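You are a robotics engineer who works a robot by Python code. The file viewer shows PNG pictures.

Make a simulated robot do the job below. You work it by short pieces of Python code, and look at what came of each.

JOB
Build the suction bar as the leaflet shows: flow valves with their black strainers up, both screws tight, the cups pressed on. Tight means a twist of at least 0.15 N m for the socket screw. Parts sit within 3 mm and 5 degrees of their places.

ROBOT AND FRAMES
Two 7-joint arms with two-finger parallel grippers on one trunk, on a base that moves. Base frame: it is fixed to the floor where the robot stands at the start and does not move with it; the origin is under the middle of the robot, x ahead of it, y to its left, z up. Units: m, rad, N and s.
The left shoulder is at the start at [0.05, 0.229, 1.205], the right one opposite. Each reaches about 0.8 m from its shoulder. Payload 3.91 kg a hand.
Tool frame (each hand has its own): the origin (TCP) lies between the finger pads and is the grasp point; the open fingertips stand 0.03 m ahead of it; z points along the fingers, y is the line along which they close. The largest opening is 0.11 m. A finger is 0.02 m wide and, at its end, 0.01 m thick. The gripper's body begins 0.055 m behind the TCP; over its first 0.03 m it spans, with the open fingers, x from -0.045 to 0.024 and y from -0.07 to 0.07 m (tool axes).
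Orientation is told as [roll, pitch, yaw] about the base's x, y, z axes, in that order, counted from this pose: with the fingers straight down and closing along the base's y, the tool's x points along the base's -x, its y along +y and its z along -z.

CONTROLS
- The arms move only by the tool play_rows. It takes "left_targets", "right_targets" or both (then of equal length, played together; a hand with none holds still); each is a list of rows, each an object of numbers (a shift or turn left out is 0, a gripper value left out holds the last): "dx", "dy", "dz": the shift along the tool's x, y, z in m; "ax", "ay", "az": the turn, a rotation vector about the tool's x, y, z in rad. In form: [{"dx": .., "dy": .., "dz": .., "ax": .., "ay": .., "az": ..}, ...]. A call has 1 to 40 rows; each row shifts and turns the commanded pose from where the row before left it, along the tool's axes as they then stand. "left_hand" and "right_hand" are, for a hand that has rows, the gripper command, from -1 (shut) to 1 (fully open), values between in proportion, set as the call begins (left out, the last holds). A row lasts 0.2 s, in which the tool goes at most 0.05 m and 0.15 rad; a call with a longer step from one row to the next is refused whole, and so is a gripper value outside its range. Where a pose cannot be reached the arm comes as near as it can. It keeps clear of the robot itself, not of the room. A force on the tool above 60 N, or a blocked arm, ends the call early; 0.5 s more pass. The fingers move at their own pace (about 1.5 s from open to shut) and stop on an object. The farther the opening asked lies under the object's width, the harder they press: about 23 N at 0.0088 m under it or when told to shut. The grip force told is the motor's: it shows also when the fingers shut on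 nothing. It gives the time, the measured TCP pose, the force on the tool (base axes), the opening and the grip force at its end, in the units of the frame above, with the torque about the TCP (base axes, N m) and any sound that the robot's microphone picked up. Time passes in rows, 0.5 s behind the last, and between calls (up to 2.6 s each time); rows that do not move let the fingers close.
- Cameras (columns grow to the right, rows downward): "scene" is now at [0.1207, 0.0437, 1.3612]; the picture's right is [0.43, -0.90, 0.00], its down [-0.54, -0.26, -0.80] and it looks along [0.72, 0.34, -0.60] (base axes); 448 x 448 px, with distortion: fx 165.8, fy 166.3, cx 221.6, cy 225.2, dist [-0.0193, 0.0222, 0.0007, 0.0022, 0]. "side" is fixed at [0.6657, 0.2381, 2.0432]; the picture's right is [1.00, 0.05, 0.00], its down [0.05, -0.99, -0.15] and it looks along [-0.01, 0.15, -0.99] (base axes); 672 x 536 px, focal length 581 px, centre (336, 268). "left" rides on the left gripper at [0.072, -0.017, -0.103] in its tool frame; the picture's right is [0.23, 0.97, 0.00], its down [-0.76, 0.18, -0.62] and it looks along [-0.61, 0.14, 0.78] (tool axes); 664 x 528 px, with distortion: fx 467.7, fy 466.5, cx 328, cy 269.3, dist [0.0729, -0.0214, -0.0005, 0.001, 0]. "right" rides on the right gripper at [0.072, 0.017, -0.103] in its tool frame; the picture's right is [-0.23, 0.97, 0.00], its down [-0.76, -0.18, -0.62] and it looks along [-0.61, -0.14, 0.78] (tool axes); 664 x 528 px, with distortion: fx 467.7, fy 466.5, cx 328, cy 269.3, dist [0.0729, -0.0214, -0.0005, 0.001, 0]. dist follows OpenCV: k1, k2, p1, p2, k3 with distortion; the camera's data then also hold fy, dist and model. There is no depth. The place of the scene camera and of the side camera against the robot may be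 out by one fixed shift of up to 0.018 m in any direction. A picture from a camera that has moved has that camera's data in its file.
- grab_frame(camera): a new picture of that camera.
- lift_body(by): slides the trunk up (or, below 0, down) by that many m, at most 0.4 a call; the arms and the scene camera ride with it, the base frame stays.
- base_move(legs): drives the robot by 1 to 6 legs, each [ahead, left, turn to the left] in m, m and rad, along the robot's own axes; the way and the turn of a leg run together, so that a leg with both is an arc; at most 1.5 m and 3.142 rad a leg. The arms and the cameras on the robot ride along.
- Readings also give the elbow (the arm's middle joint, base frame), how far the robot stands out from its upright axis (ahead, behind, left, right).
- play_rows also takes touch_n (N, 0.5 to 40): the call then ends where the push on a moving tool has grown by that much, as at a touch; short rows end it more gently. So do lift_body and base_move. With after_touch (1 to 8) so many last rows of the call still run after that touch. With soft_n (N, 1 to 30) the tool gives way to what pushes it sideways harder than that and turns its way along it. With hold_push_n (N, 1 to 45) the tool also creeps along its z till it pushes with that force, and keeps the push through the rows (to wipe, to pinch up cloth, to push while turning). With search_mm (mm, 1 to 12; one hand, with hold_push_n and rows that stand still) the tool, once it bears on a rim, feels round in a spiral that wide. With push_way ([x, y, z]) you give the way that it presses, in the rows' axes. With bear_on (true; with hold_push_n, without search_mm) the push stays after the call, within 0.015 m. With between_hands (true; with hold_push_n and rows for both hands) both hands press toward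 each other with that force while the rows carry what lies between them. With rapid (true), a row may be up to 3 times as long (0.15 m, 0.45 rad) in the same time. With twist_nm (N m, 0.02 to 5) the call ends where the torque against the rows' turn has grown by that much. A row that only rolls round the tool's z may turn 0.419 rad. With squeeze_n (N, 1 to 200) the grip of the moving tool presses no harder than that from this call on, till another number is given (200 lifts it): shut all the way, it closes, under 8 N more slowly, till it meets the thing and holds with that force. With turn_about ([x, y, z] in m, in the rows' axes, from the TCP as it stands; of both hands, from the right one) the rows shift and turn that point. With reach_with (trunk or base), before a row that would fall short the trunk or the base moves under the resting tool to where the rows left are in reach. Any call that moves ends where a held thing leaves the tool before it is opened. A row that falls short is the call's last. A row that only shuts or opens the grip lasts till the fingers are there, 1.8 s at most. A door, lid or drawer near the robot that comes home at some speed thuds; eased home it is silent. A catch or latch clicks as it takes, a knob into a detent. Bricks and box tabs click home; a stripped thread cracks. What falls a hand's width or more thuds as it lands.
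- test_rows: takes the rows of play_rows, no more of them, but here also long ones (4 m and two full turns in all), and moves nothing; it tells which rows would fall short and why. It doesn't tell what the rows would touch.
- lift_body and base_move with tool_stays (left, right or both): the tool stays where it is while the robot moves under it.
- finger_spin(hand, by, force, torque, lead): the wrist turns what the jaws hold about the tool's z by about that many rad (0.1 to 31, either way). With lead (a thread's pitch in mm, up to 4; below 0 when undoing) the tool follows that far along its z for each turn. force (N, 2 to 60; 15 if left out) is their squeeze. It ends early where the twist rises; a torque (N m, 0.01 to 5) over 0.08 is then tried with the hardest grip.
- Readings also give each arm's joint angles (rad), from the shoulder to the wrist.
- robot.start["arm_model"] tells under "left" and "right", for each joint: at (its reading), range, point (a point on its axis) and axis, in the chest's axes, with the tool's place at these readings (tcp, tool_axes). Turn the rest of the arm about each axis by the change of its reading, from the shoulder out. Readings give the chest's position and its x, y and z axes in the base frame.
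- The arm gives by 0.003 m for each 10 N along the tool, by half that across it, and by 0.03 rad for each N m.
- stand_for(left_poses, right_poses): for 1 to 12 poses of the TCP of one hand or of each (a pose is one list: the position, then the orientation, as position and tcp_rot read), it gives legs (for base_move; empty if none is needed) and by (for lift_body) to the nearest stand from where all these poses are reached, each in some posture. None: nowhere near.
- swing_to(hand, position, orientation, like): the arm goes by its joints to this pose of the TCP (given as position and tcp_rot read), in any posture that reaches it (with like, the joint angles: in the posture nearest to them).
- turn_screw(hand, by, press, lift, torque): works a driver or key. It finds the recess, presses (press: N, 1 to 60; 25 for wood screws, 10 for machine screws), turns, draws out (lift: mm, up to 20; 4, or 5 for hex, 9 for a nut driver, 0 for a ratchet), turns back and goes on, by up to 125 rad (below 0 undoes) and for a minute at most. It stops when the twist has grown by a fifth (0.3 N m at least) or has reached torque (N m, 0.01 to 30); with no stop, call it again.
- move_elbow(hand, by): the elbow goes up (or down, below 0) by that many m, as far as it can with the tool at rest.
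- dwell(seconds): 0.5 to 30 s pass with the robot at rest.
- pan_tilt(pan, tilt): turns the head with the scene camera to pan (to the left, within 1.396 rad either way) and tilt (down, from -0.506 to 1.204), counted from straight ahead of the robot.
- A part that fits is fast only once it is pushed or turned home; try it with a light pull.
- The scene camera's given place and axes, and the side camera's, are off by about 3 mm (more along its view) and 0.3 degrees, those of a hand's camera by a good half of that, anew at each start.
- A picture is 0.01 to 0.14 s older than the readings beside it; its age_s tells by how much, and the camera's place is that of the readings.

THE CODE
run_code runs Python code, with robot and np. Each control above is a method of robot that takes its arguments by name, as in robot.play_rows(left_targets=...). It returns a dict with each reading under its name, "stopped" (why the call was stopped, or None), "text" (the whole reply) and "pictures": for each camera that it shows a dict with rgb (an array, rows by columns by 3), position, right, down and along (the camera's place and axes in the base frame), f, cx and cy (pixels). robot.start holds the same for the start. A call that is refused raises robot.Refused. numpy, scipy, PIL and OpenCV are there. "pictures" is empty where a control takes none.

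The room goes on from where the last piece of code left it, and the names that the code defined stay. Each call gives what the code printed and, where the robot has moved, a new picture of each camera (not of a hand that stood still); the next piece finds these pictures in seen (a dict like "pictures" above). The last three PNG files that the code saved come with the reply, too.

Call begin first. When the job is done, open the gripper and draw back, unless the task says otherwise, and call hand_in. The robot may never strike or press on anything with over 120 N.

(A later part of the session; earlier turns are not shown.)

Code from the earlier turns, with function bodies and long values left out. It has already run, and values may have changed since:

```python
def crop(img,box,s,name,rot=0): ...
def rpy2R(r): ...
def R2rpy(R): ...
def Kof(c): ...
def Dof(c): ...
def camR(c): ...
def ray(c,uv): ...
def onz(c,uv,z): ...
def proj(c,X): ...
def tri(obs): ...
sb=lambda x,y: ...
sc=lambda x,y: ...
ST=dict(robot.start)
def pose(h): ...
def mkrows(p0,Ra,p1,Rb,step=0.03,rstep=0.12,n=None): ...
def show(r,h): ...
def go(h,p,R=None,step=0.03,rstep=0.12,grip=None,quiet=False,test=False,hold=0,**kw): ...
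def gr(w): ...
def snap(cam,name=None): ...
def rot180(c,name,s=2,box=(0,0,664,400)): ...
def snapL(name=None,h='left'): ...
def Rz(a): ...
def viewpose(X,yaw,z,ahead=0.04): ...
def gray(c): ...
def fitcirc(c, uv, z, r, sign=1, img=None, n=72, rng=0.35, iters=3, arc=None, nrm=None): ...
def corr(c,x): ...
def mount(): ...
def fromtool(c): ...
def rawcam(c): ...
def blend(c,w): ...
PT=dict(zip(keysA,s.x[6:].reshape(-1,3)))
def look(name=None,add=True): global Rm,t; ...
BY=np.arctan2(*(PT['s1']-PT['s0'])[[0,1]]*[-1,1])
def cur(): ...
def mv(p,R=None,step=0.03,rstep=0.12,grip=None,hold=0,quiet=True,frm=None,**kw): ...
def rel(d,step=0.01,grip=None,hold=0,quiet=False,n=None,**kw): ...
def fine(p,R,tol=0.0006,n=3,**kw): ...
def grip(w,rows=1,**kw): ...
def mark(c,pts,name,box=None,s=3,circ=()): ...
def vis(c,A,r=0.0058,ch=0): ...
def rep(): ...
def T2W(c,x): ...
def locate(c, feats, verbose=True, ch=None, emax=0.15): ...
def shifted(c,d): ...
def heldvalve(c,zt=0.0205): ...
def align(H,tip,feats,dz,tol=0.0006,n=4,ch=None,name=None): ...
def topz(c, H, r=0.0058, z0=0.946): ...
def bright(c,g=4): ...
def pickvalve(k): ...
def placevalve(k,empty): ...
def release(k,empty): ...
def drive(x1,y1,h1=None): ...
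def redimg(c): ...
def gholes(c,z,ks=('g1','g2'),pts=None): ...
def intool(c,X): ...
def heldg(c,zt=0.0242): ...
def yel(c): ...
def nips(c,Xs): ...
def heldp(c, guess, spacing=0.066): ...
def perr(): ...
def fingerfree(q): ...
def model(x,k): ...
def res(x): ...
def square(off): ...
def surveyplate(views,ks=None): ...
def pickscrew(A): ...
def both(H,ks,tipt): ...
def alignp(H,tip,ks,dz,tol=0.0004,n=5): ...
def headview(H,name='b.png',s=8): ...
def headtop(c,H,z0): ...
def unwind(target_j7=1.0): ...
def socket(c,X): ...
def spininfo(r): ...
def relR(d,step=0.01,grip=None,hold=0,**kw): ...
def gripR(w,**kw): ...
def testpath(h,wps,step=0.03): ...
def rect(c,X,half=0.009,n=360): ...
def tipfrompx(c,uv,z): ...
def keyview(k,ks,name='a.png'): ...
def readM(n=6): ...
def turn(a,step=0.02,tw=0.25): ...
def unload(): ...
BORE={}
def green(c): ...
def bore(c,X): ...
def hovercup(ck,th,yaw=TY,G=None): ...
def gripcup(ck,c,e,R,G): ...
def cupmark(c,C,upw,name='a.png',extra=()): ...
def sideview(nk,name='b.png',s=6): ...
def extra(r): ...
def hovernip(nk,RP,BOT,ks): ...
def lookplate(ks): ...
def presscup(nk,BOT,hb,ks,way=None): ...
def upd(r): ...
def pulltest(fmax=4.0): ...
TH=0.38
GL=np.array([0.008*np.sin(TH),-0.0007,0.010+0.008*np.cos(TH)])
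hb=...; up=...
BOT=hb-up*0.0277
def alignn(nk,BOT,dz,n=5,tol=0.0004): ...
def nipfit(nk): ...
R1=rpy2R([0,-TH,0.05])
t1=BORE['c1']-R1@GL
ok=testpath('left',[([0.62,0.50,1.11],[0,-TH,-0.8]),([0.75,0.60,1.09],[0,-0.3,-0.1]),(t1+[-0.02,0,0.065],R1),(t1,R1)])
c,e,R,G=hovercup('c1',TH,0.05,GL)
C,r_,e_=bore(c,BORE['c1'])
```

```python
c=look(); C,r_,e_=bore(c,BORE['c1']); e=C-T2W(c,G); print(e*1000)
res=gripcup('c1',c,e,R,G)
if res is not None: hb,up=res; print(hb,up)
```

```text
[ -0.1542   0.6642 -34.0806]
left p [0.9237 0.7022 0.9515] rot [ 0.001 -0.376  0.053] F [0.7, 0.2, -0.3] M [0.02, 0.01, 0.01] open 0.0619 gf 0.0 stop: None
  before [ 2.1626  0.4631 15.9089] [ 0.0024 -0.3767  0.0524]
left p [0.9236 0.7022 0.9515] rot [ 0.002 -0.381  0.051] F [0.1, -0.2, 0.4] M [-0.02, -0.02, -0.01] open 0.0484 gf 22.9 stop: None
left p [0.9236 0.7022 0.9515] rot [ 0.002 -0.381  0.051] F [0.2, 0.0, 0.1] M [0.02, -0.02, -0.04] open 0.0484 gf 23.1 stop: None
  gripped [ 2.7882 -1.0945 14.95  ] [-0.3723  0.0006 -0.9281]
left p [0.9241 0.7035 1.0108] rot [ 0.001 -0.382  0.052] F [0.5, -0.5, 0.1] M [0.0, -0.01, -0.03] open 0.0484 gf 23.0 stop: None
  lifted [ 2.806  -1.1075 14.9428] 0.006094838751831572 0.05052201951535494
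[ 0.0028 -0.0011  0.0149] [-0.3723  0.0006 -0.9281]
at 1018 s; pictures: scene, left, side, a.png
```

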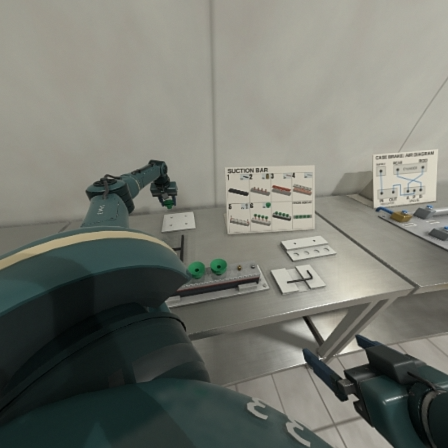

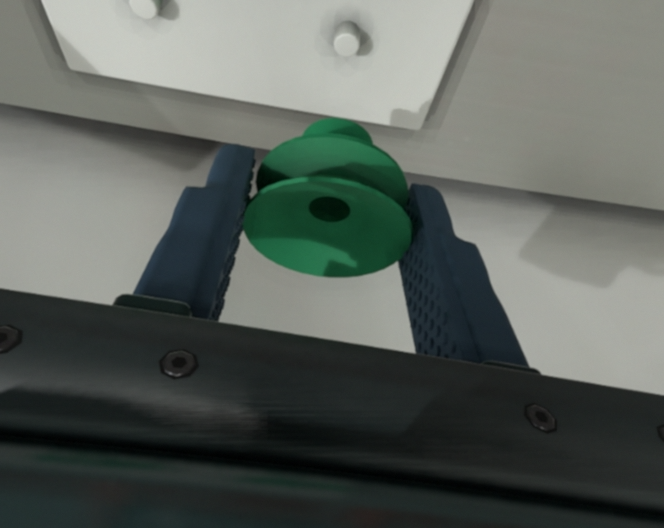

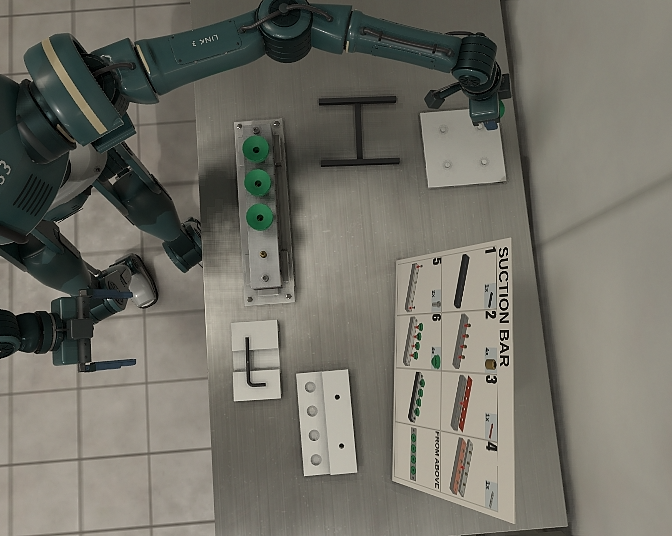

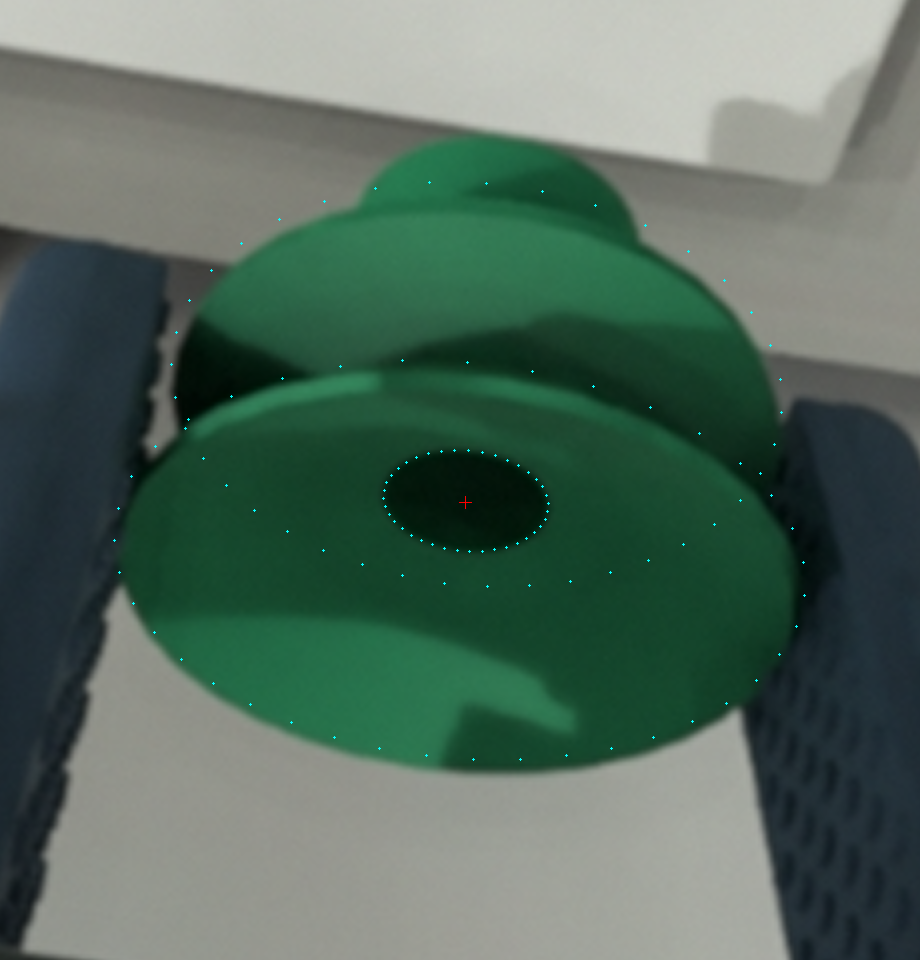

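```python
hb=np.array([0.0023,-0.0009,0.0158])
RP=rpy2R([0,-TH,BY-np.pi/2]); BOT=hb-up*0.0277
tg=PT['n0']-RP@BOT; print(tg)
ok=testpath('left',[([0.89,0.68,1.06],[0,-TH,0.05]),([0.75,0.60,1.09],[0,-TH,-0.2]),([0.62,0.48,1.10],[0,-TH,-0.8]),([tg[0],tg[1],1.09],RP),(tg+[0,0,0.05],RP),(tg-[0,0,0.016],RP)])
if ok:
    mv([0.89,0.68,1.06],[0,-TH,0.05],step=0.02)
    mv([0.75,0.60,1.09],[0,-TH,-0.2],step=0.025)
    mv([0.62,0.48,1.10],[0,-TH,-0.8],step=0.025,rstep=0.1)
    r=mv([tg[0],tg[1],1.09],RP,step=0.025,rstep=0.1,quiet=False)
    mv(tg+[0,0,0.035],RP,step=0.012)
    c=look(); C,r_,e_=bore(c,T2W(c,hb)); print('in hand',intool(c,C)*1000,r_,e_)
    c,C,e=alignn('n0',BOT,0.02,n=4,tol=0.0005)
    mark(c,[C,T2W(c,BOT)],'a.png',(200,0,460,260),s=3)
    print(R2rpy(c['R']))
```

```text
[0.5132 0.4155 1.0184]
every row is in reach
left p [0.5122 0.4148 1.0923] rot [ 0.001 -0.381 -1.446] F [0.2, 0.8, 0.1] M [0.0, 0.0, 0.01] open 0.0484 gf 23.1 stop: None
in hand [ 2.266  -0.9751 15.8135] 0.006070726843340218 0.05630442661908866
  al 0 [ -2.3173  -1.3586 -15.0231] nip [ 0.6219 -1.8921  0.    ] 2.4 0.012
  al 1 [ 0.6149  0.4534 -0.1146] nip [ 0.1601 -1.8021  0.    ] 2.38 0.018
  al 2 [-1.3217  1.1409  1.0267] nip [-0.1195 -0.0549  0.    ] 2.41 0.031
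  al 3 [ 0.0396 -0.827  -1.6828] nip [ 0.2318 -1.5238  0.    ] 2.37 0.029
  al 4 [-0.4288 -0.2257  0.8052] nip [-0.2518 -1.0864  0.    ] 2.41 0.029
[ 0.0033 -0.3816 -1.4456]
at 1029 s; pictures: scene, left, side, a.png
```

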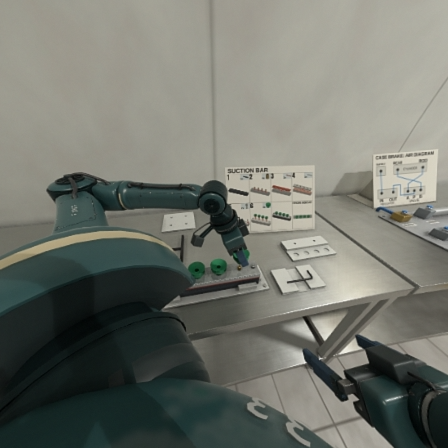

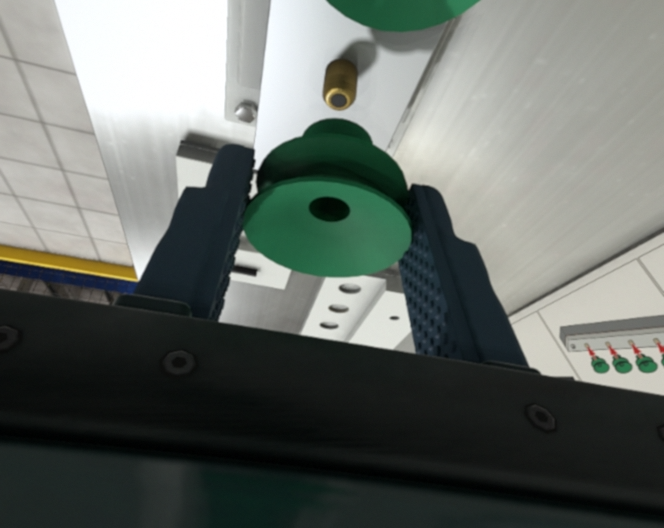

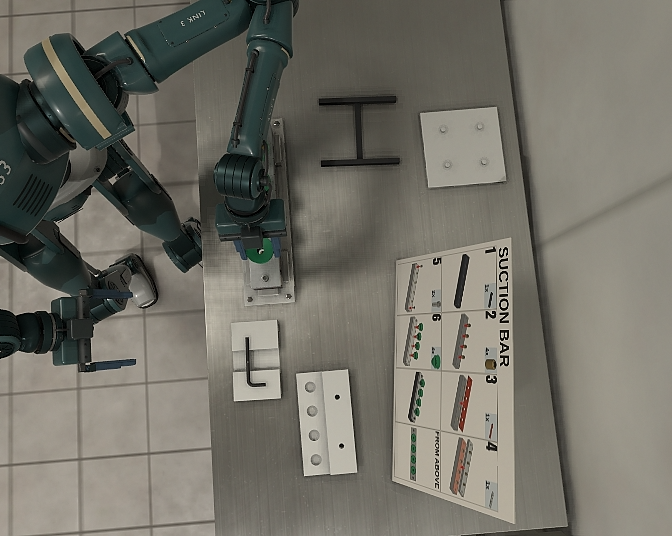

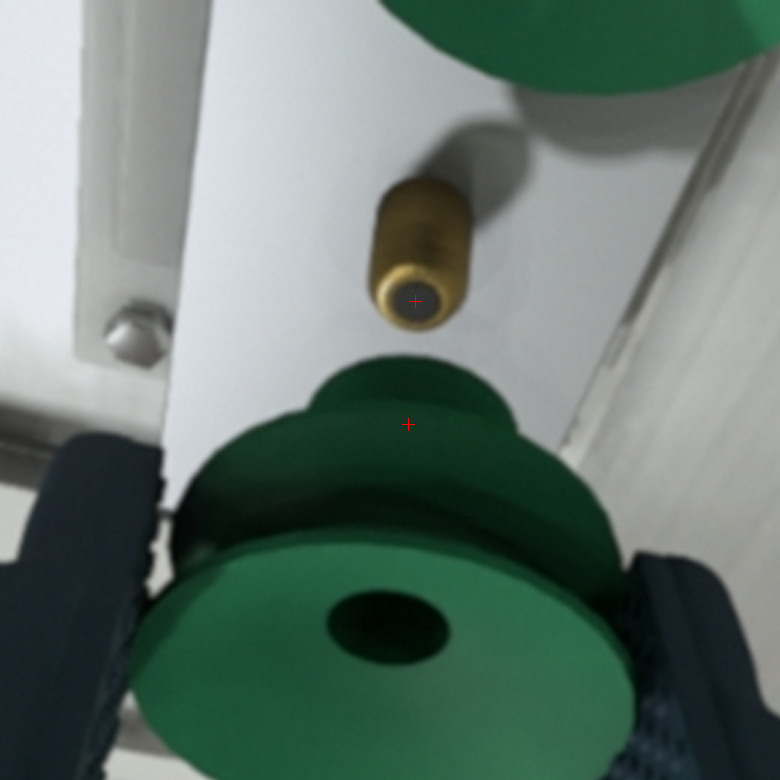

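```python
r=rel([-0.0002,-0.0001,-0.008],step=0.002,touch_n=3)
c,C,r_,e_=nipfit('n0'); d=T2W(c,BOT)-C; print((C-PT['n0'])*1000,r_,e_,d*1000)
mark(c,[C,T2W(c,BOT)],'a.png',(200,0,460,260),s=3)
if e_>0.13 or np.linalg.norm(d[:2])>0.0025: d[:2]=0
r=rel([-0.6*d[0],-0.6*d[1],-0.007],step=0.002,touch_n=3)
ok=presscup('n0',BOT,hb,[],way=-up); print(ok)
```

```text
left p [0.5133 0.4145 1.0295] rot [ 0.001 -0.381 -1.445] F [-0.5, 0.5, 0.1] M [-0.01, 0.01, -0.03] open 0.0484 gf 23.2 stop: None
[-1.1218 -1.6492  0.    ] 0.0023009026611772883 0.24227631107772546 [ 0.5104  0.3026 10.8358]
left p [0.5138 0.4159 1.0234] rot [ 0.001 -0.381 -1.445] F [0.1, 0.2, -0.3] M [-0.03, -0.02, 0.02] open 0.0484 gf 23.4 stop: None
left p [0.5147 0.4152 1.0177] rot [-0.004 -0.38  -1.442] F [-2.3, 0.7, -0.5] M [0.01, 0.12, -0.03] open 0.0484 gf 23.0 stop: stopped in row 9 (left hand): the force on the tool changed by as much as was asked; the commanded pose now lies on the row's line, as far along as the tool got
down [-0.204  -0.5328 -1.9718] in hand [ 0.0681 -0.1108 -0.0266]
False
at 1034 s; pictures: scene, left, side, a.png
```

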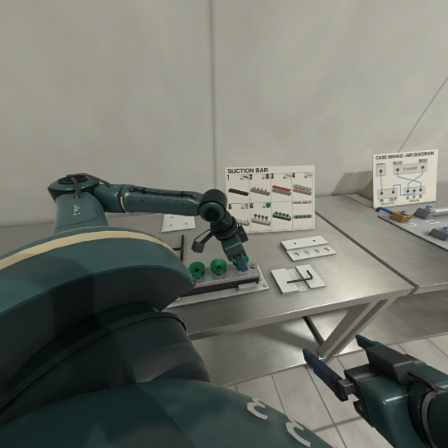

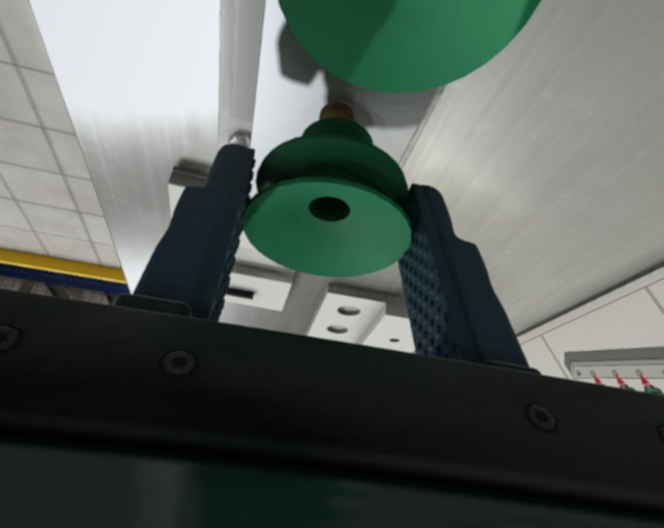

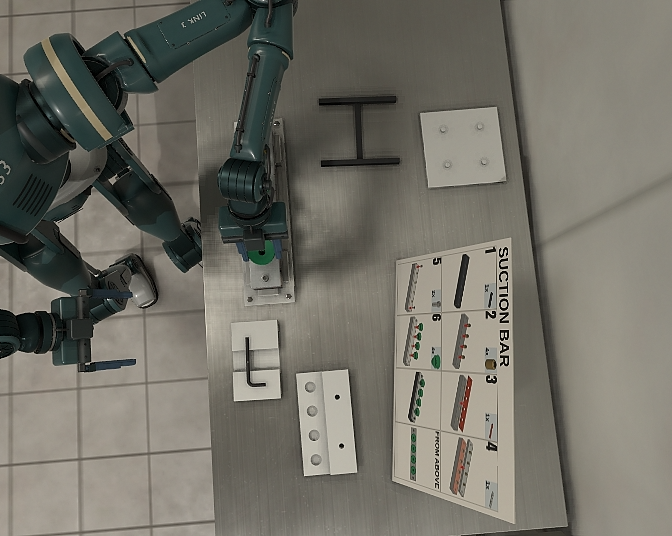

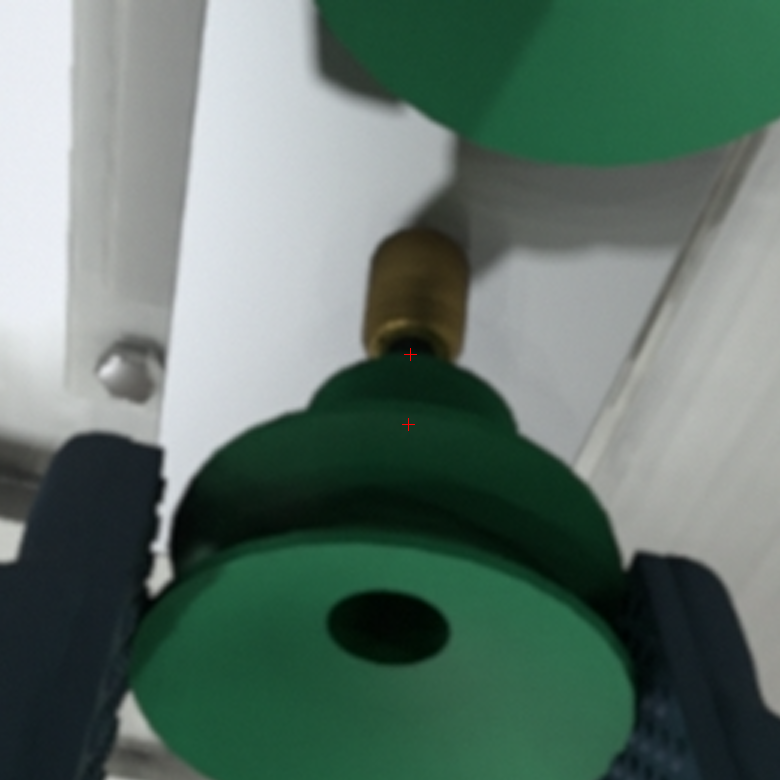

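```python
r=rel([-0.001,0.0002,0],step=0.0005,hold=3); print(r.get('left_mean force'))
ok=presscup('n0',BOT,hb,[],way=-up); print(ok)
```

```text
left p [0.5147 0.4152 1.0179] rot [-0.003 -0.38  -1.442] F [0.3, -0.2, 0.2] M [0.06, 0.01, -0.02] open 0.0484 gf 23.0 stop: None
[-0.79, 0.14, 0.14]
  >> heard: snap
left p [0.5128 0.417  1.0031] rot [-0.009 -0.384 -1.439] F [1.1, 0.0, -0.1] M [0.02, 0.0, 0.04] open 0.0484 gf 23.2 stop: stopped in row 15 (left hand): the force on the tool changed by as much as was asked; the commanded pose now lies on the row's line, as far along as the tool got
down [ -1.3822   0.2378 -15.3541] in hand [-0.0507 -0.1016  0.0214]
left p [0.5128 0.417  1.0029] rot [-0.001 -0.39  -1.445] F [0.9, 2.4, 15.1] M [-0.08, 0.11, 0.0] open 0.0484 gf 23.0 stop: None
[]
pressed [ -1.5957   0.3844 -14.5469]
pull [-0.03, 0.01, -5.56] 1.003 []
False
at 1049 s; pictures: scene, left, side
```

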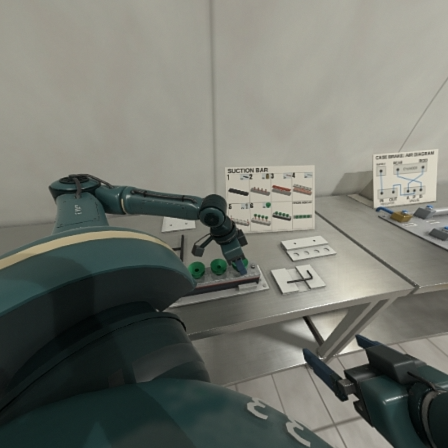

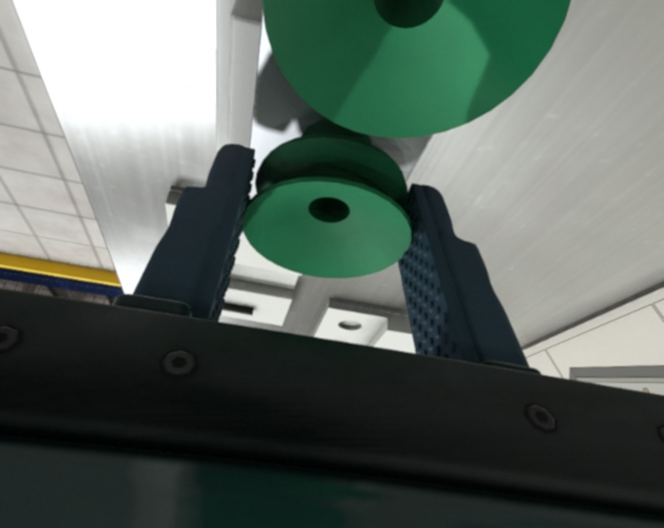

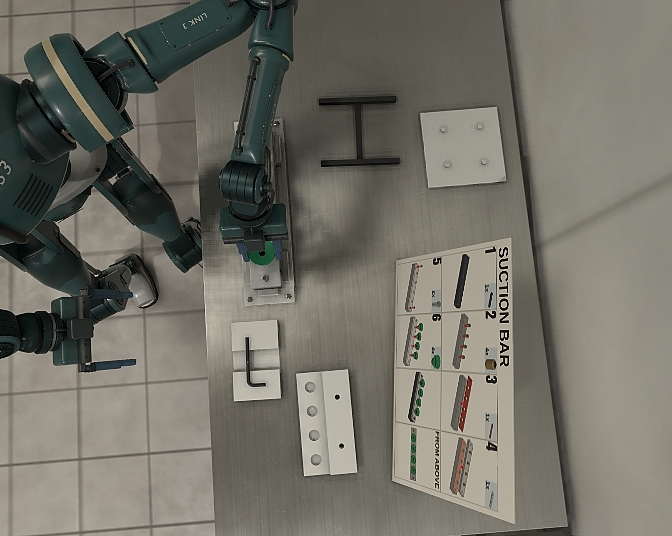

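```python
rel([0,0,-0.0015]); grip(0.062); r=rel([0,0,0.09],step=0.008,touch_n=4)
mv([0.50,0.45,1.15],RP,step=0.02,grip=1)
print(ST['left_position'])
for cand in ([0.42,0.52,1.06],[0.40,0.52,1.04]):
    print(cand, testpath('left',[([0.45,0.50,1.15],[0,-0.4,-0.6]),(cand,[0,-0.45,BY])]))
```

```text
left p [0.5128 0.4169 1.003 ] rot [-0.004 -0.379 -1.448] F [-1.5, 0.5, -2.0] M [0.05, 0.05, -0.02] open 0.0484 gf 23.1 stop: None
left p [0.513  0.4162 1.0031] rot [-0.002 -0.379 -1.448] F [-0.3, 0.6, 0.5] M [0.02, 0.04, 0.0] open 0.0621 gf 0.1 stop: None
left p [0.5129 0.4179 1.0945] rot [-0.004 -0.379 -1.448] F [-0.7, 0.0, -0.4] M [-0.01, 0.0, 0.03] open 0.0621 gf 0.1 stop: None
[0.4989, 0.4495, 1.15]
left hand would fall short: row 2, 3, 4, 5, 6 (row 2: joint 4 at its end (1 is at the shoulder); short by 0.019 m and 0.209 rad; the last pose is in reach with the trunk moved by -0.2 m; with reach_with the robot looks for a place from which the rows are in reach)
[0.42, 0.52, 1.06] False
left hand would fall short: row 2, 3, 4, 5, 6 (row 2: joint 4 at its end (1 is at the shoulder); short by 0.019 m and 0.209 rad; the last pose is in reach with the trunk moved by -0.2 m; with reach_with the robot looks for a place from which the rows are in reach)
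[0.4, 0.52, 1.04] False
at 1056 s; pictures: scene, left, side
```

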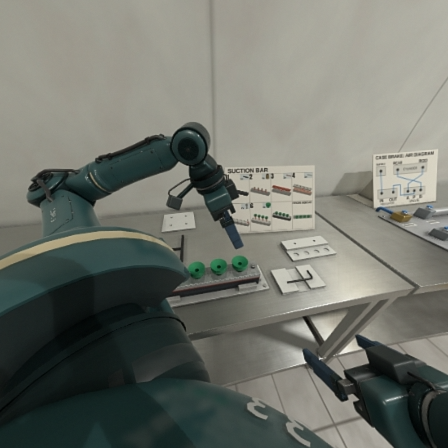

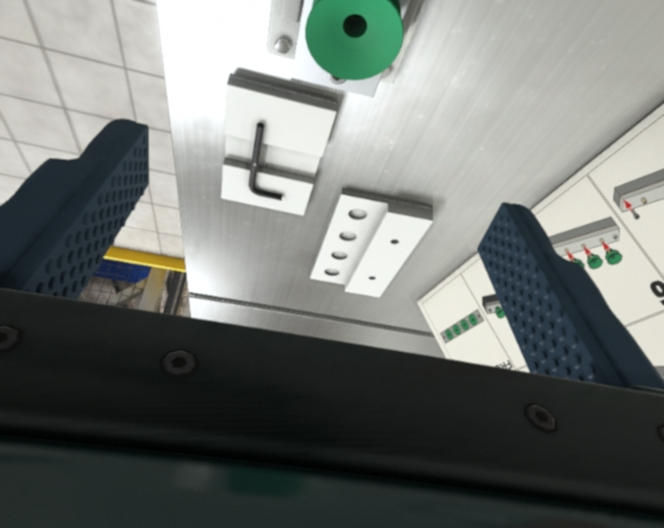

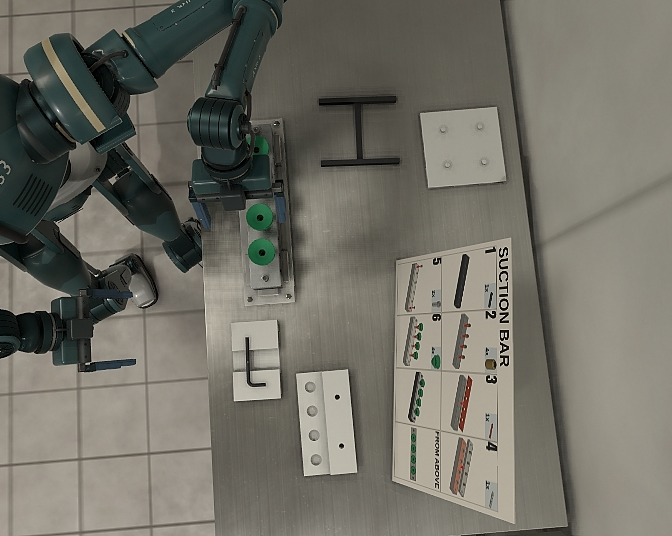

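```python
if testpath('left',[([0.62,0.38,1.14],[0,-0.2,-1.0])]):
    mv([0.62,0.38,1.14],[0,-0.2,-1.0],step=0.025)
    drive(*ST['robot x, y, heading'][:2],-0.32)
print(ST['left_position'],ST['right_position'],ST['right_tcp_rot'])
cr=snap('right')
from PIL import Image
Image.fromarray(cr['rgb'][::-1,::-1]).resize((1328,1056),Image.LANCZOS).save('a.png')
cs=snap('side'); crop(cs['rgb'],(380,225,530,530),5,'b.png',90)
```

```text
every row is in reach
base [0.0528, 0.5246, -0.308] None
[0.591, 0.7596, 1.1399] [0.3842, 0.4445, 1.0043] [-0.002, -0.783, 0.809]
at 1059 s; pictures: scene, right, left, side, a.png, b.png
```

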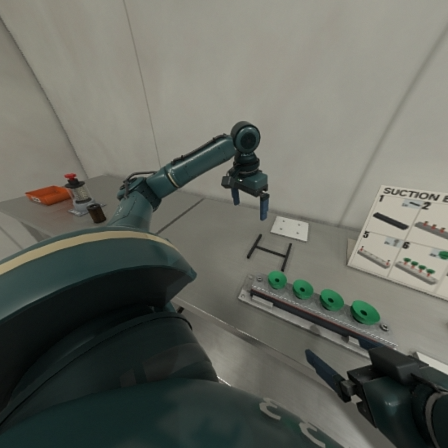

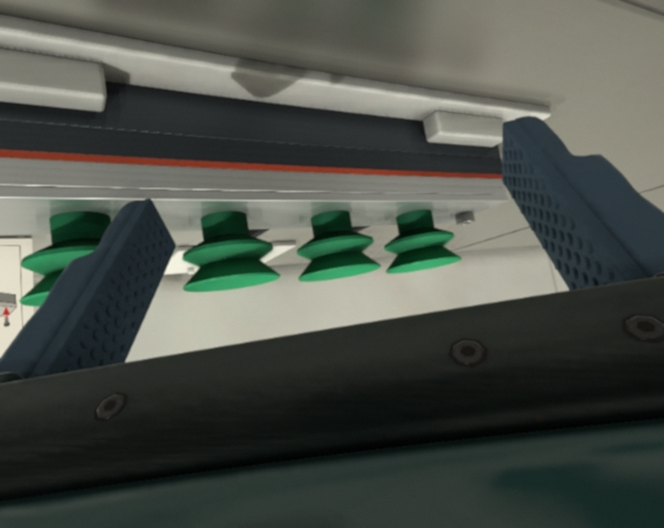

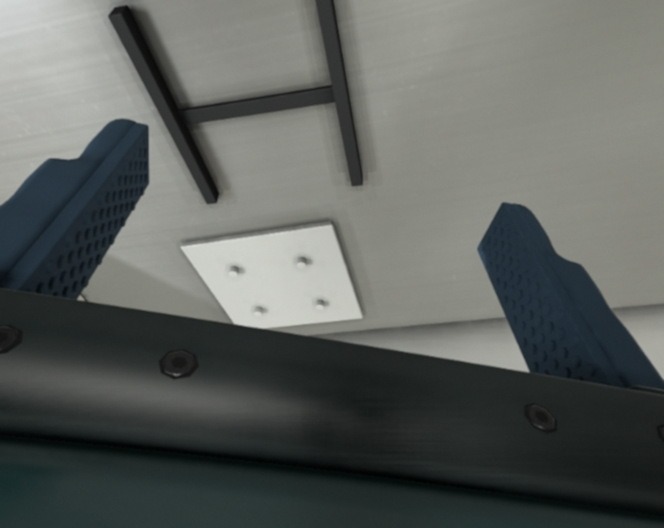

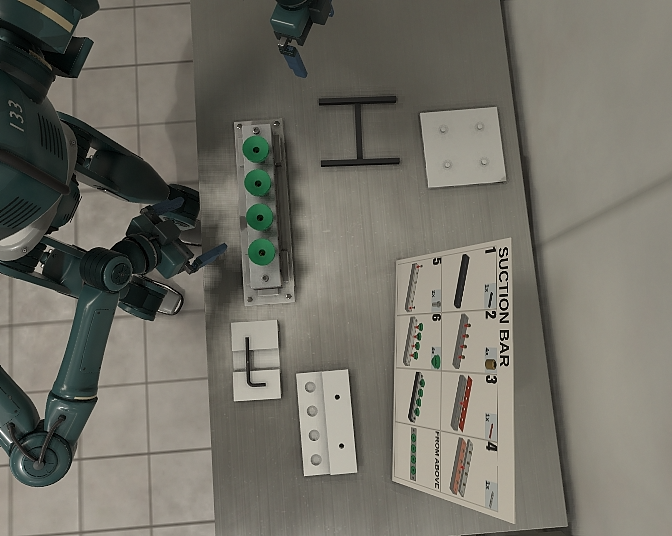

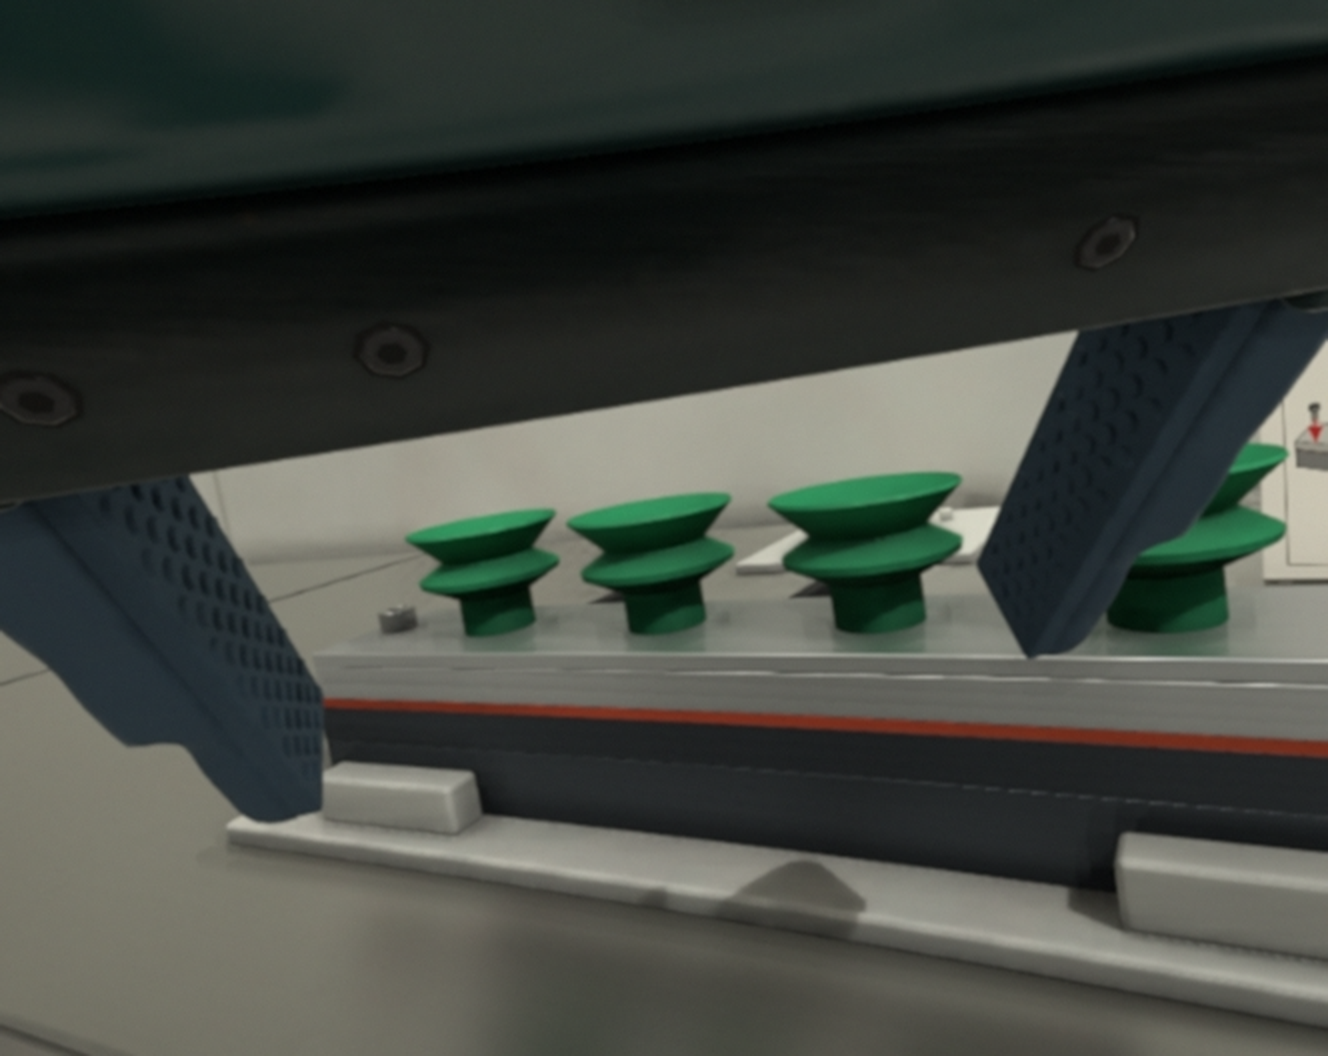

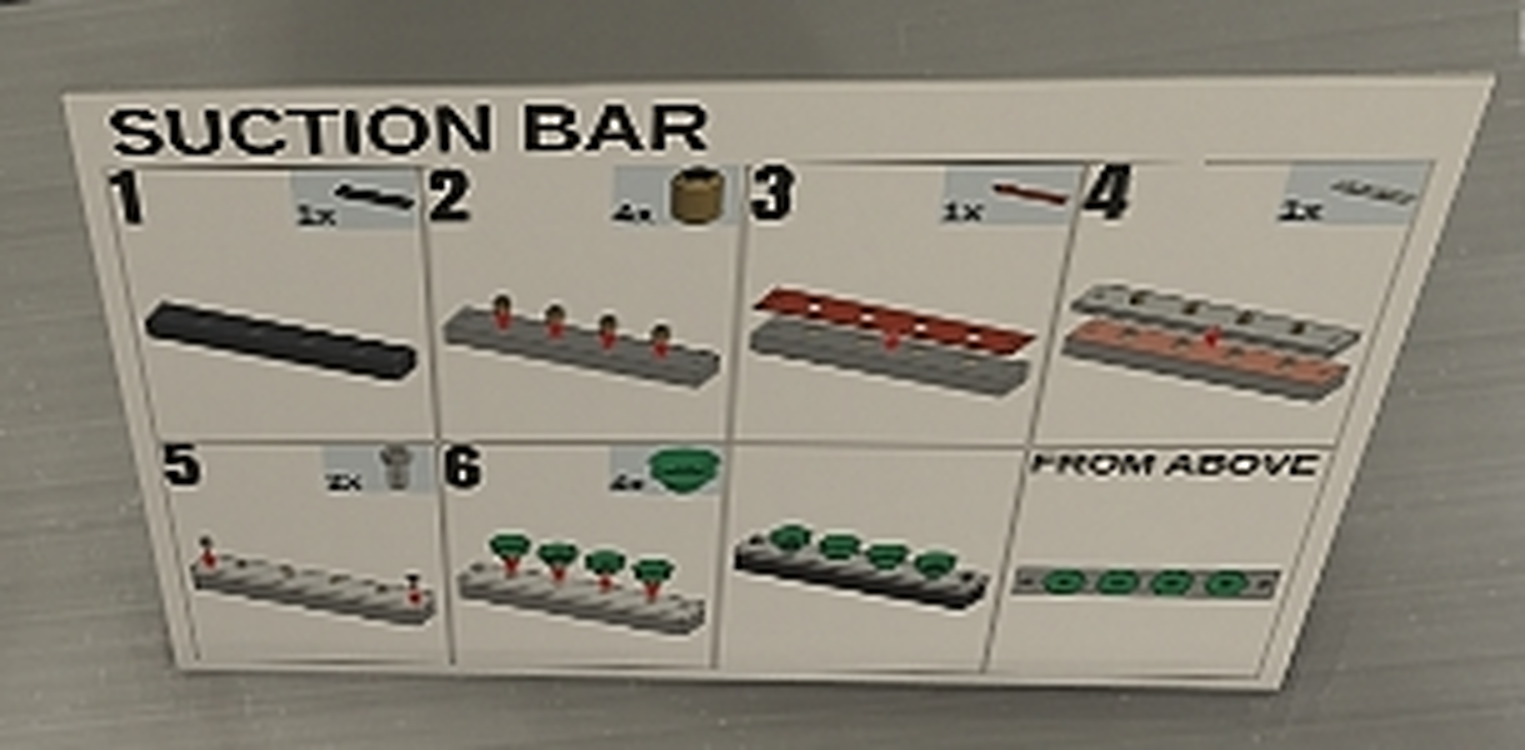

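```python
drive(*ST['robot x, y, heading'][:2],-0.66)
cr=snap('right')
Image.fromarray(cr['rgb'][::-1,::-1]).resize((1328,1056),Image.LANCZOS).save('a.png')
cs=snap('side'); s0=robot.start['pictures']['side']['rgb']
A=np.concatenate([s0[70:536,190:570],cs['rgb'][70:536,190:570]],1)
Image.fromarray(A).resize((A.shape[1]*2,A.shape[0]*2),Image.LANCZOS).save('b.png')
print(ST['left_position'],ST['right_position'])
```

```text
base [0.0531, 0.5271, -0.67] None
[0.6403, 0.5508, 1.1397] [0.3336, 0.3307, 1.0044]
at 1061 s; pictures: scene, right, left, side, a.png, b.png
```

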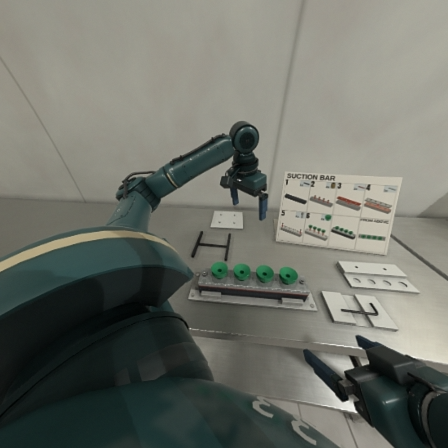

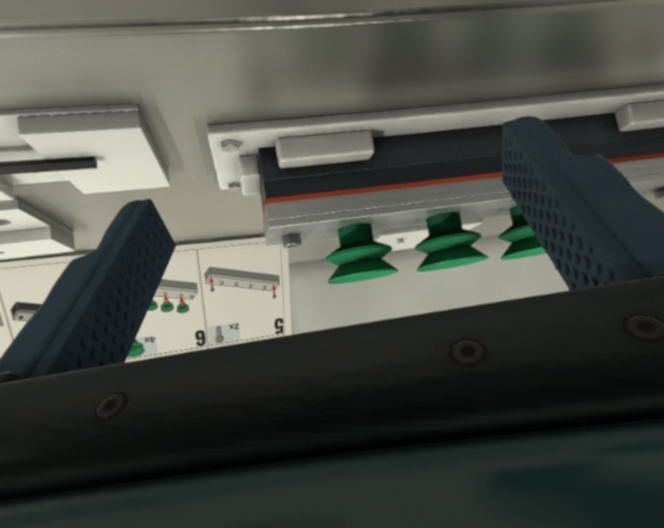

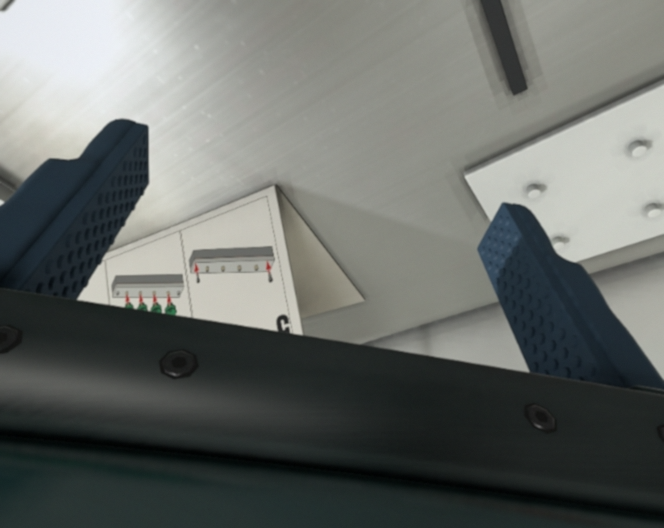

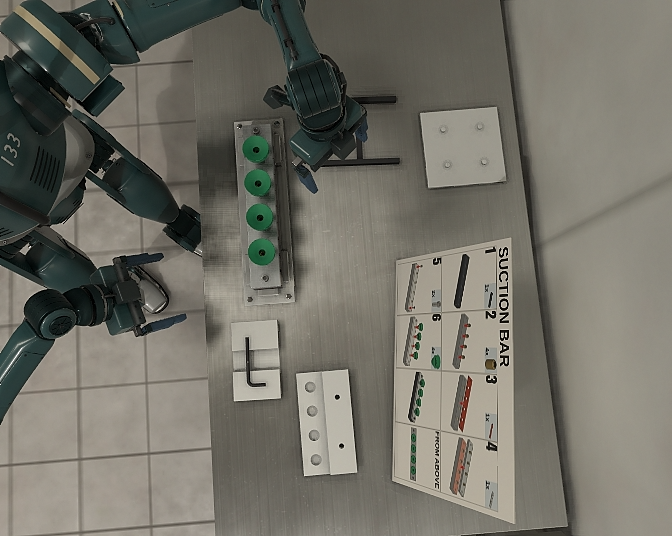

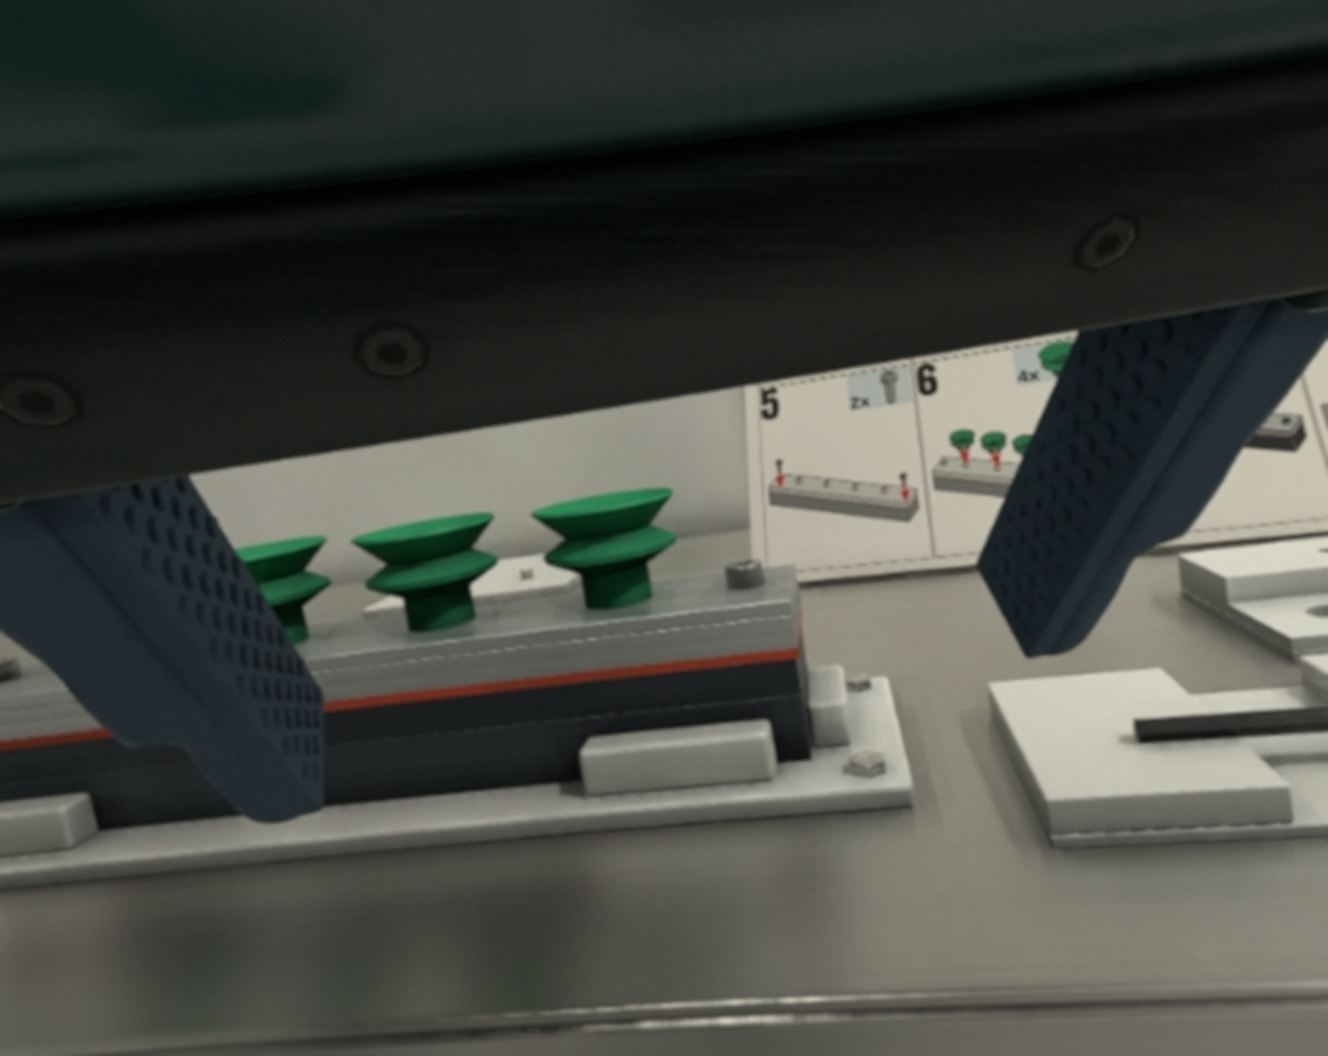

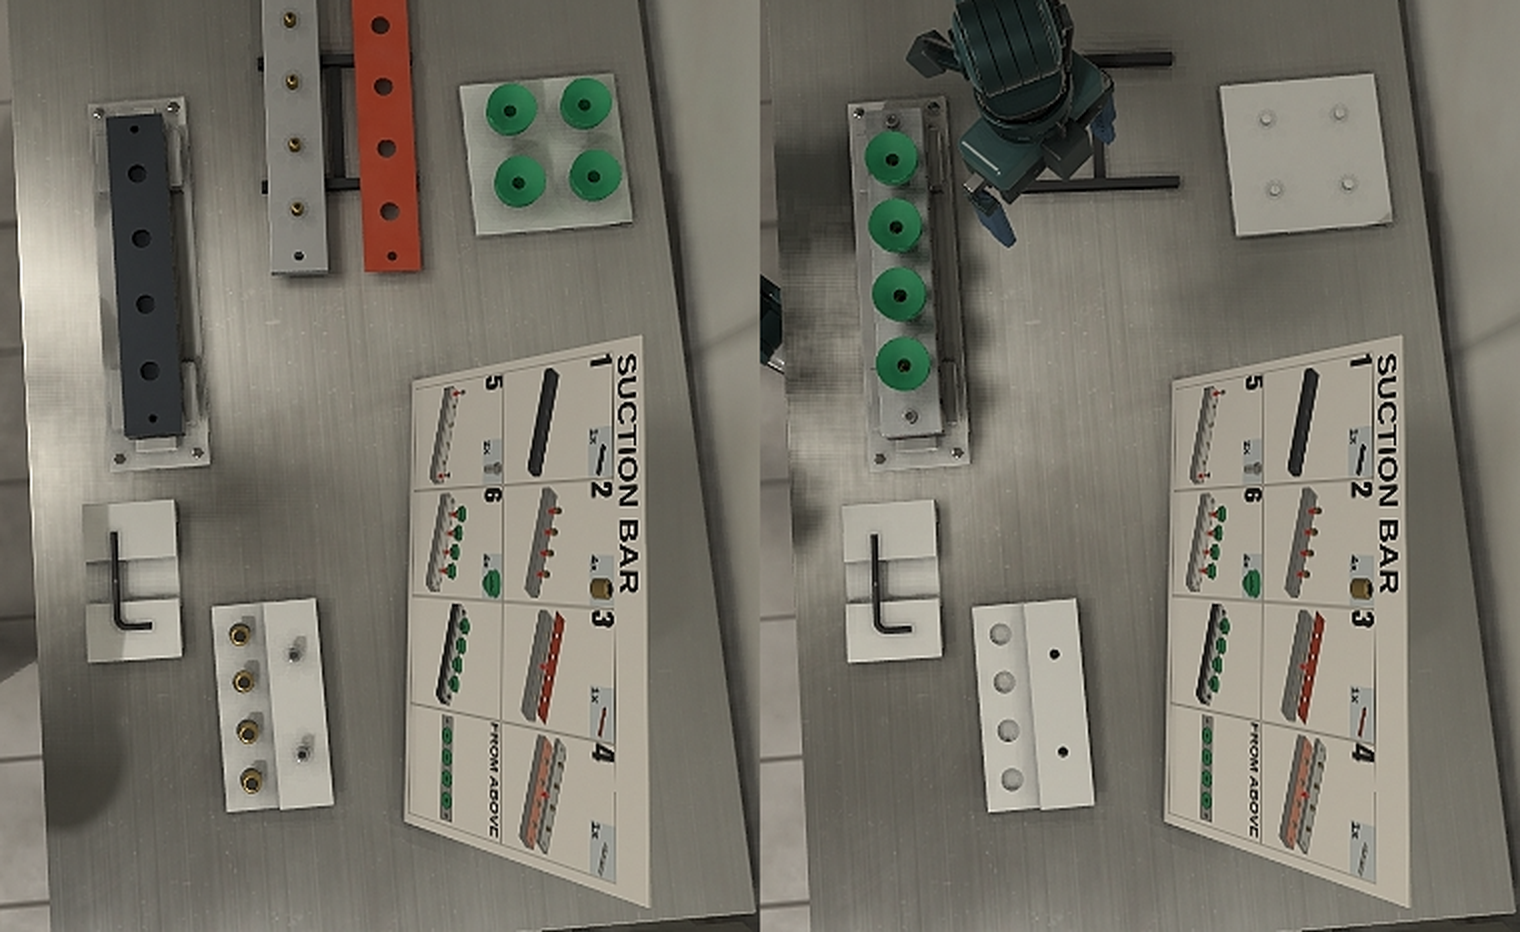

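```python
R=pose('left')[1]
for cand in ([0.50,0.80,1.22],[0.55,0.78,1.22],[0.60,0.72,1.22]):
    if testpath('left',[(cand,R)]):
        mv(cand,R,step=0.025,grip=1,quiet=False); break
p,Rr=pose('right')
for d in ([-0.04,-0.10,0.06],[0,-0.10,0.05]):
    if testpath('right',[(p+d,Rr)]):
        go('right',p+d,Rr); break
r=upd(robot.dwell(seconds=2))
print(ST['left_position'],ST['left_opening'],ST['right_position'],ST['right_opening'],r.get('heard'))
cs=snap('side'); crop(cs['rgb'],(200,100,330,420),4,'a.png',90)
```

```text
every row is in reach
left p [0.5009 0.7993 1.2186] rot [ 0.004 -0.197 -0.704] F [-0.6, 1.3, 0.6] M [-0.06, 0.04, 0.0] open 0.11 gf 0.0 stop: None
every row is in reach
right p [0.2926 0.2301 1.0642] rot [ 0.    -0.785  0.443] F [-0.5, 1.2, 0.5] M [-0.04, -0.03, -0.01] open 0.1099 gf 0.1 stop: None
[0.5009, 0.7993, 1.2186] 0.11 [0.2924, 0.2303, 1.0639] 0.1099 None
at 1068 s; pictures: scene, right, left, side, a.png
```

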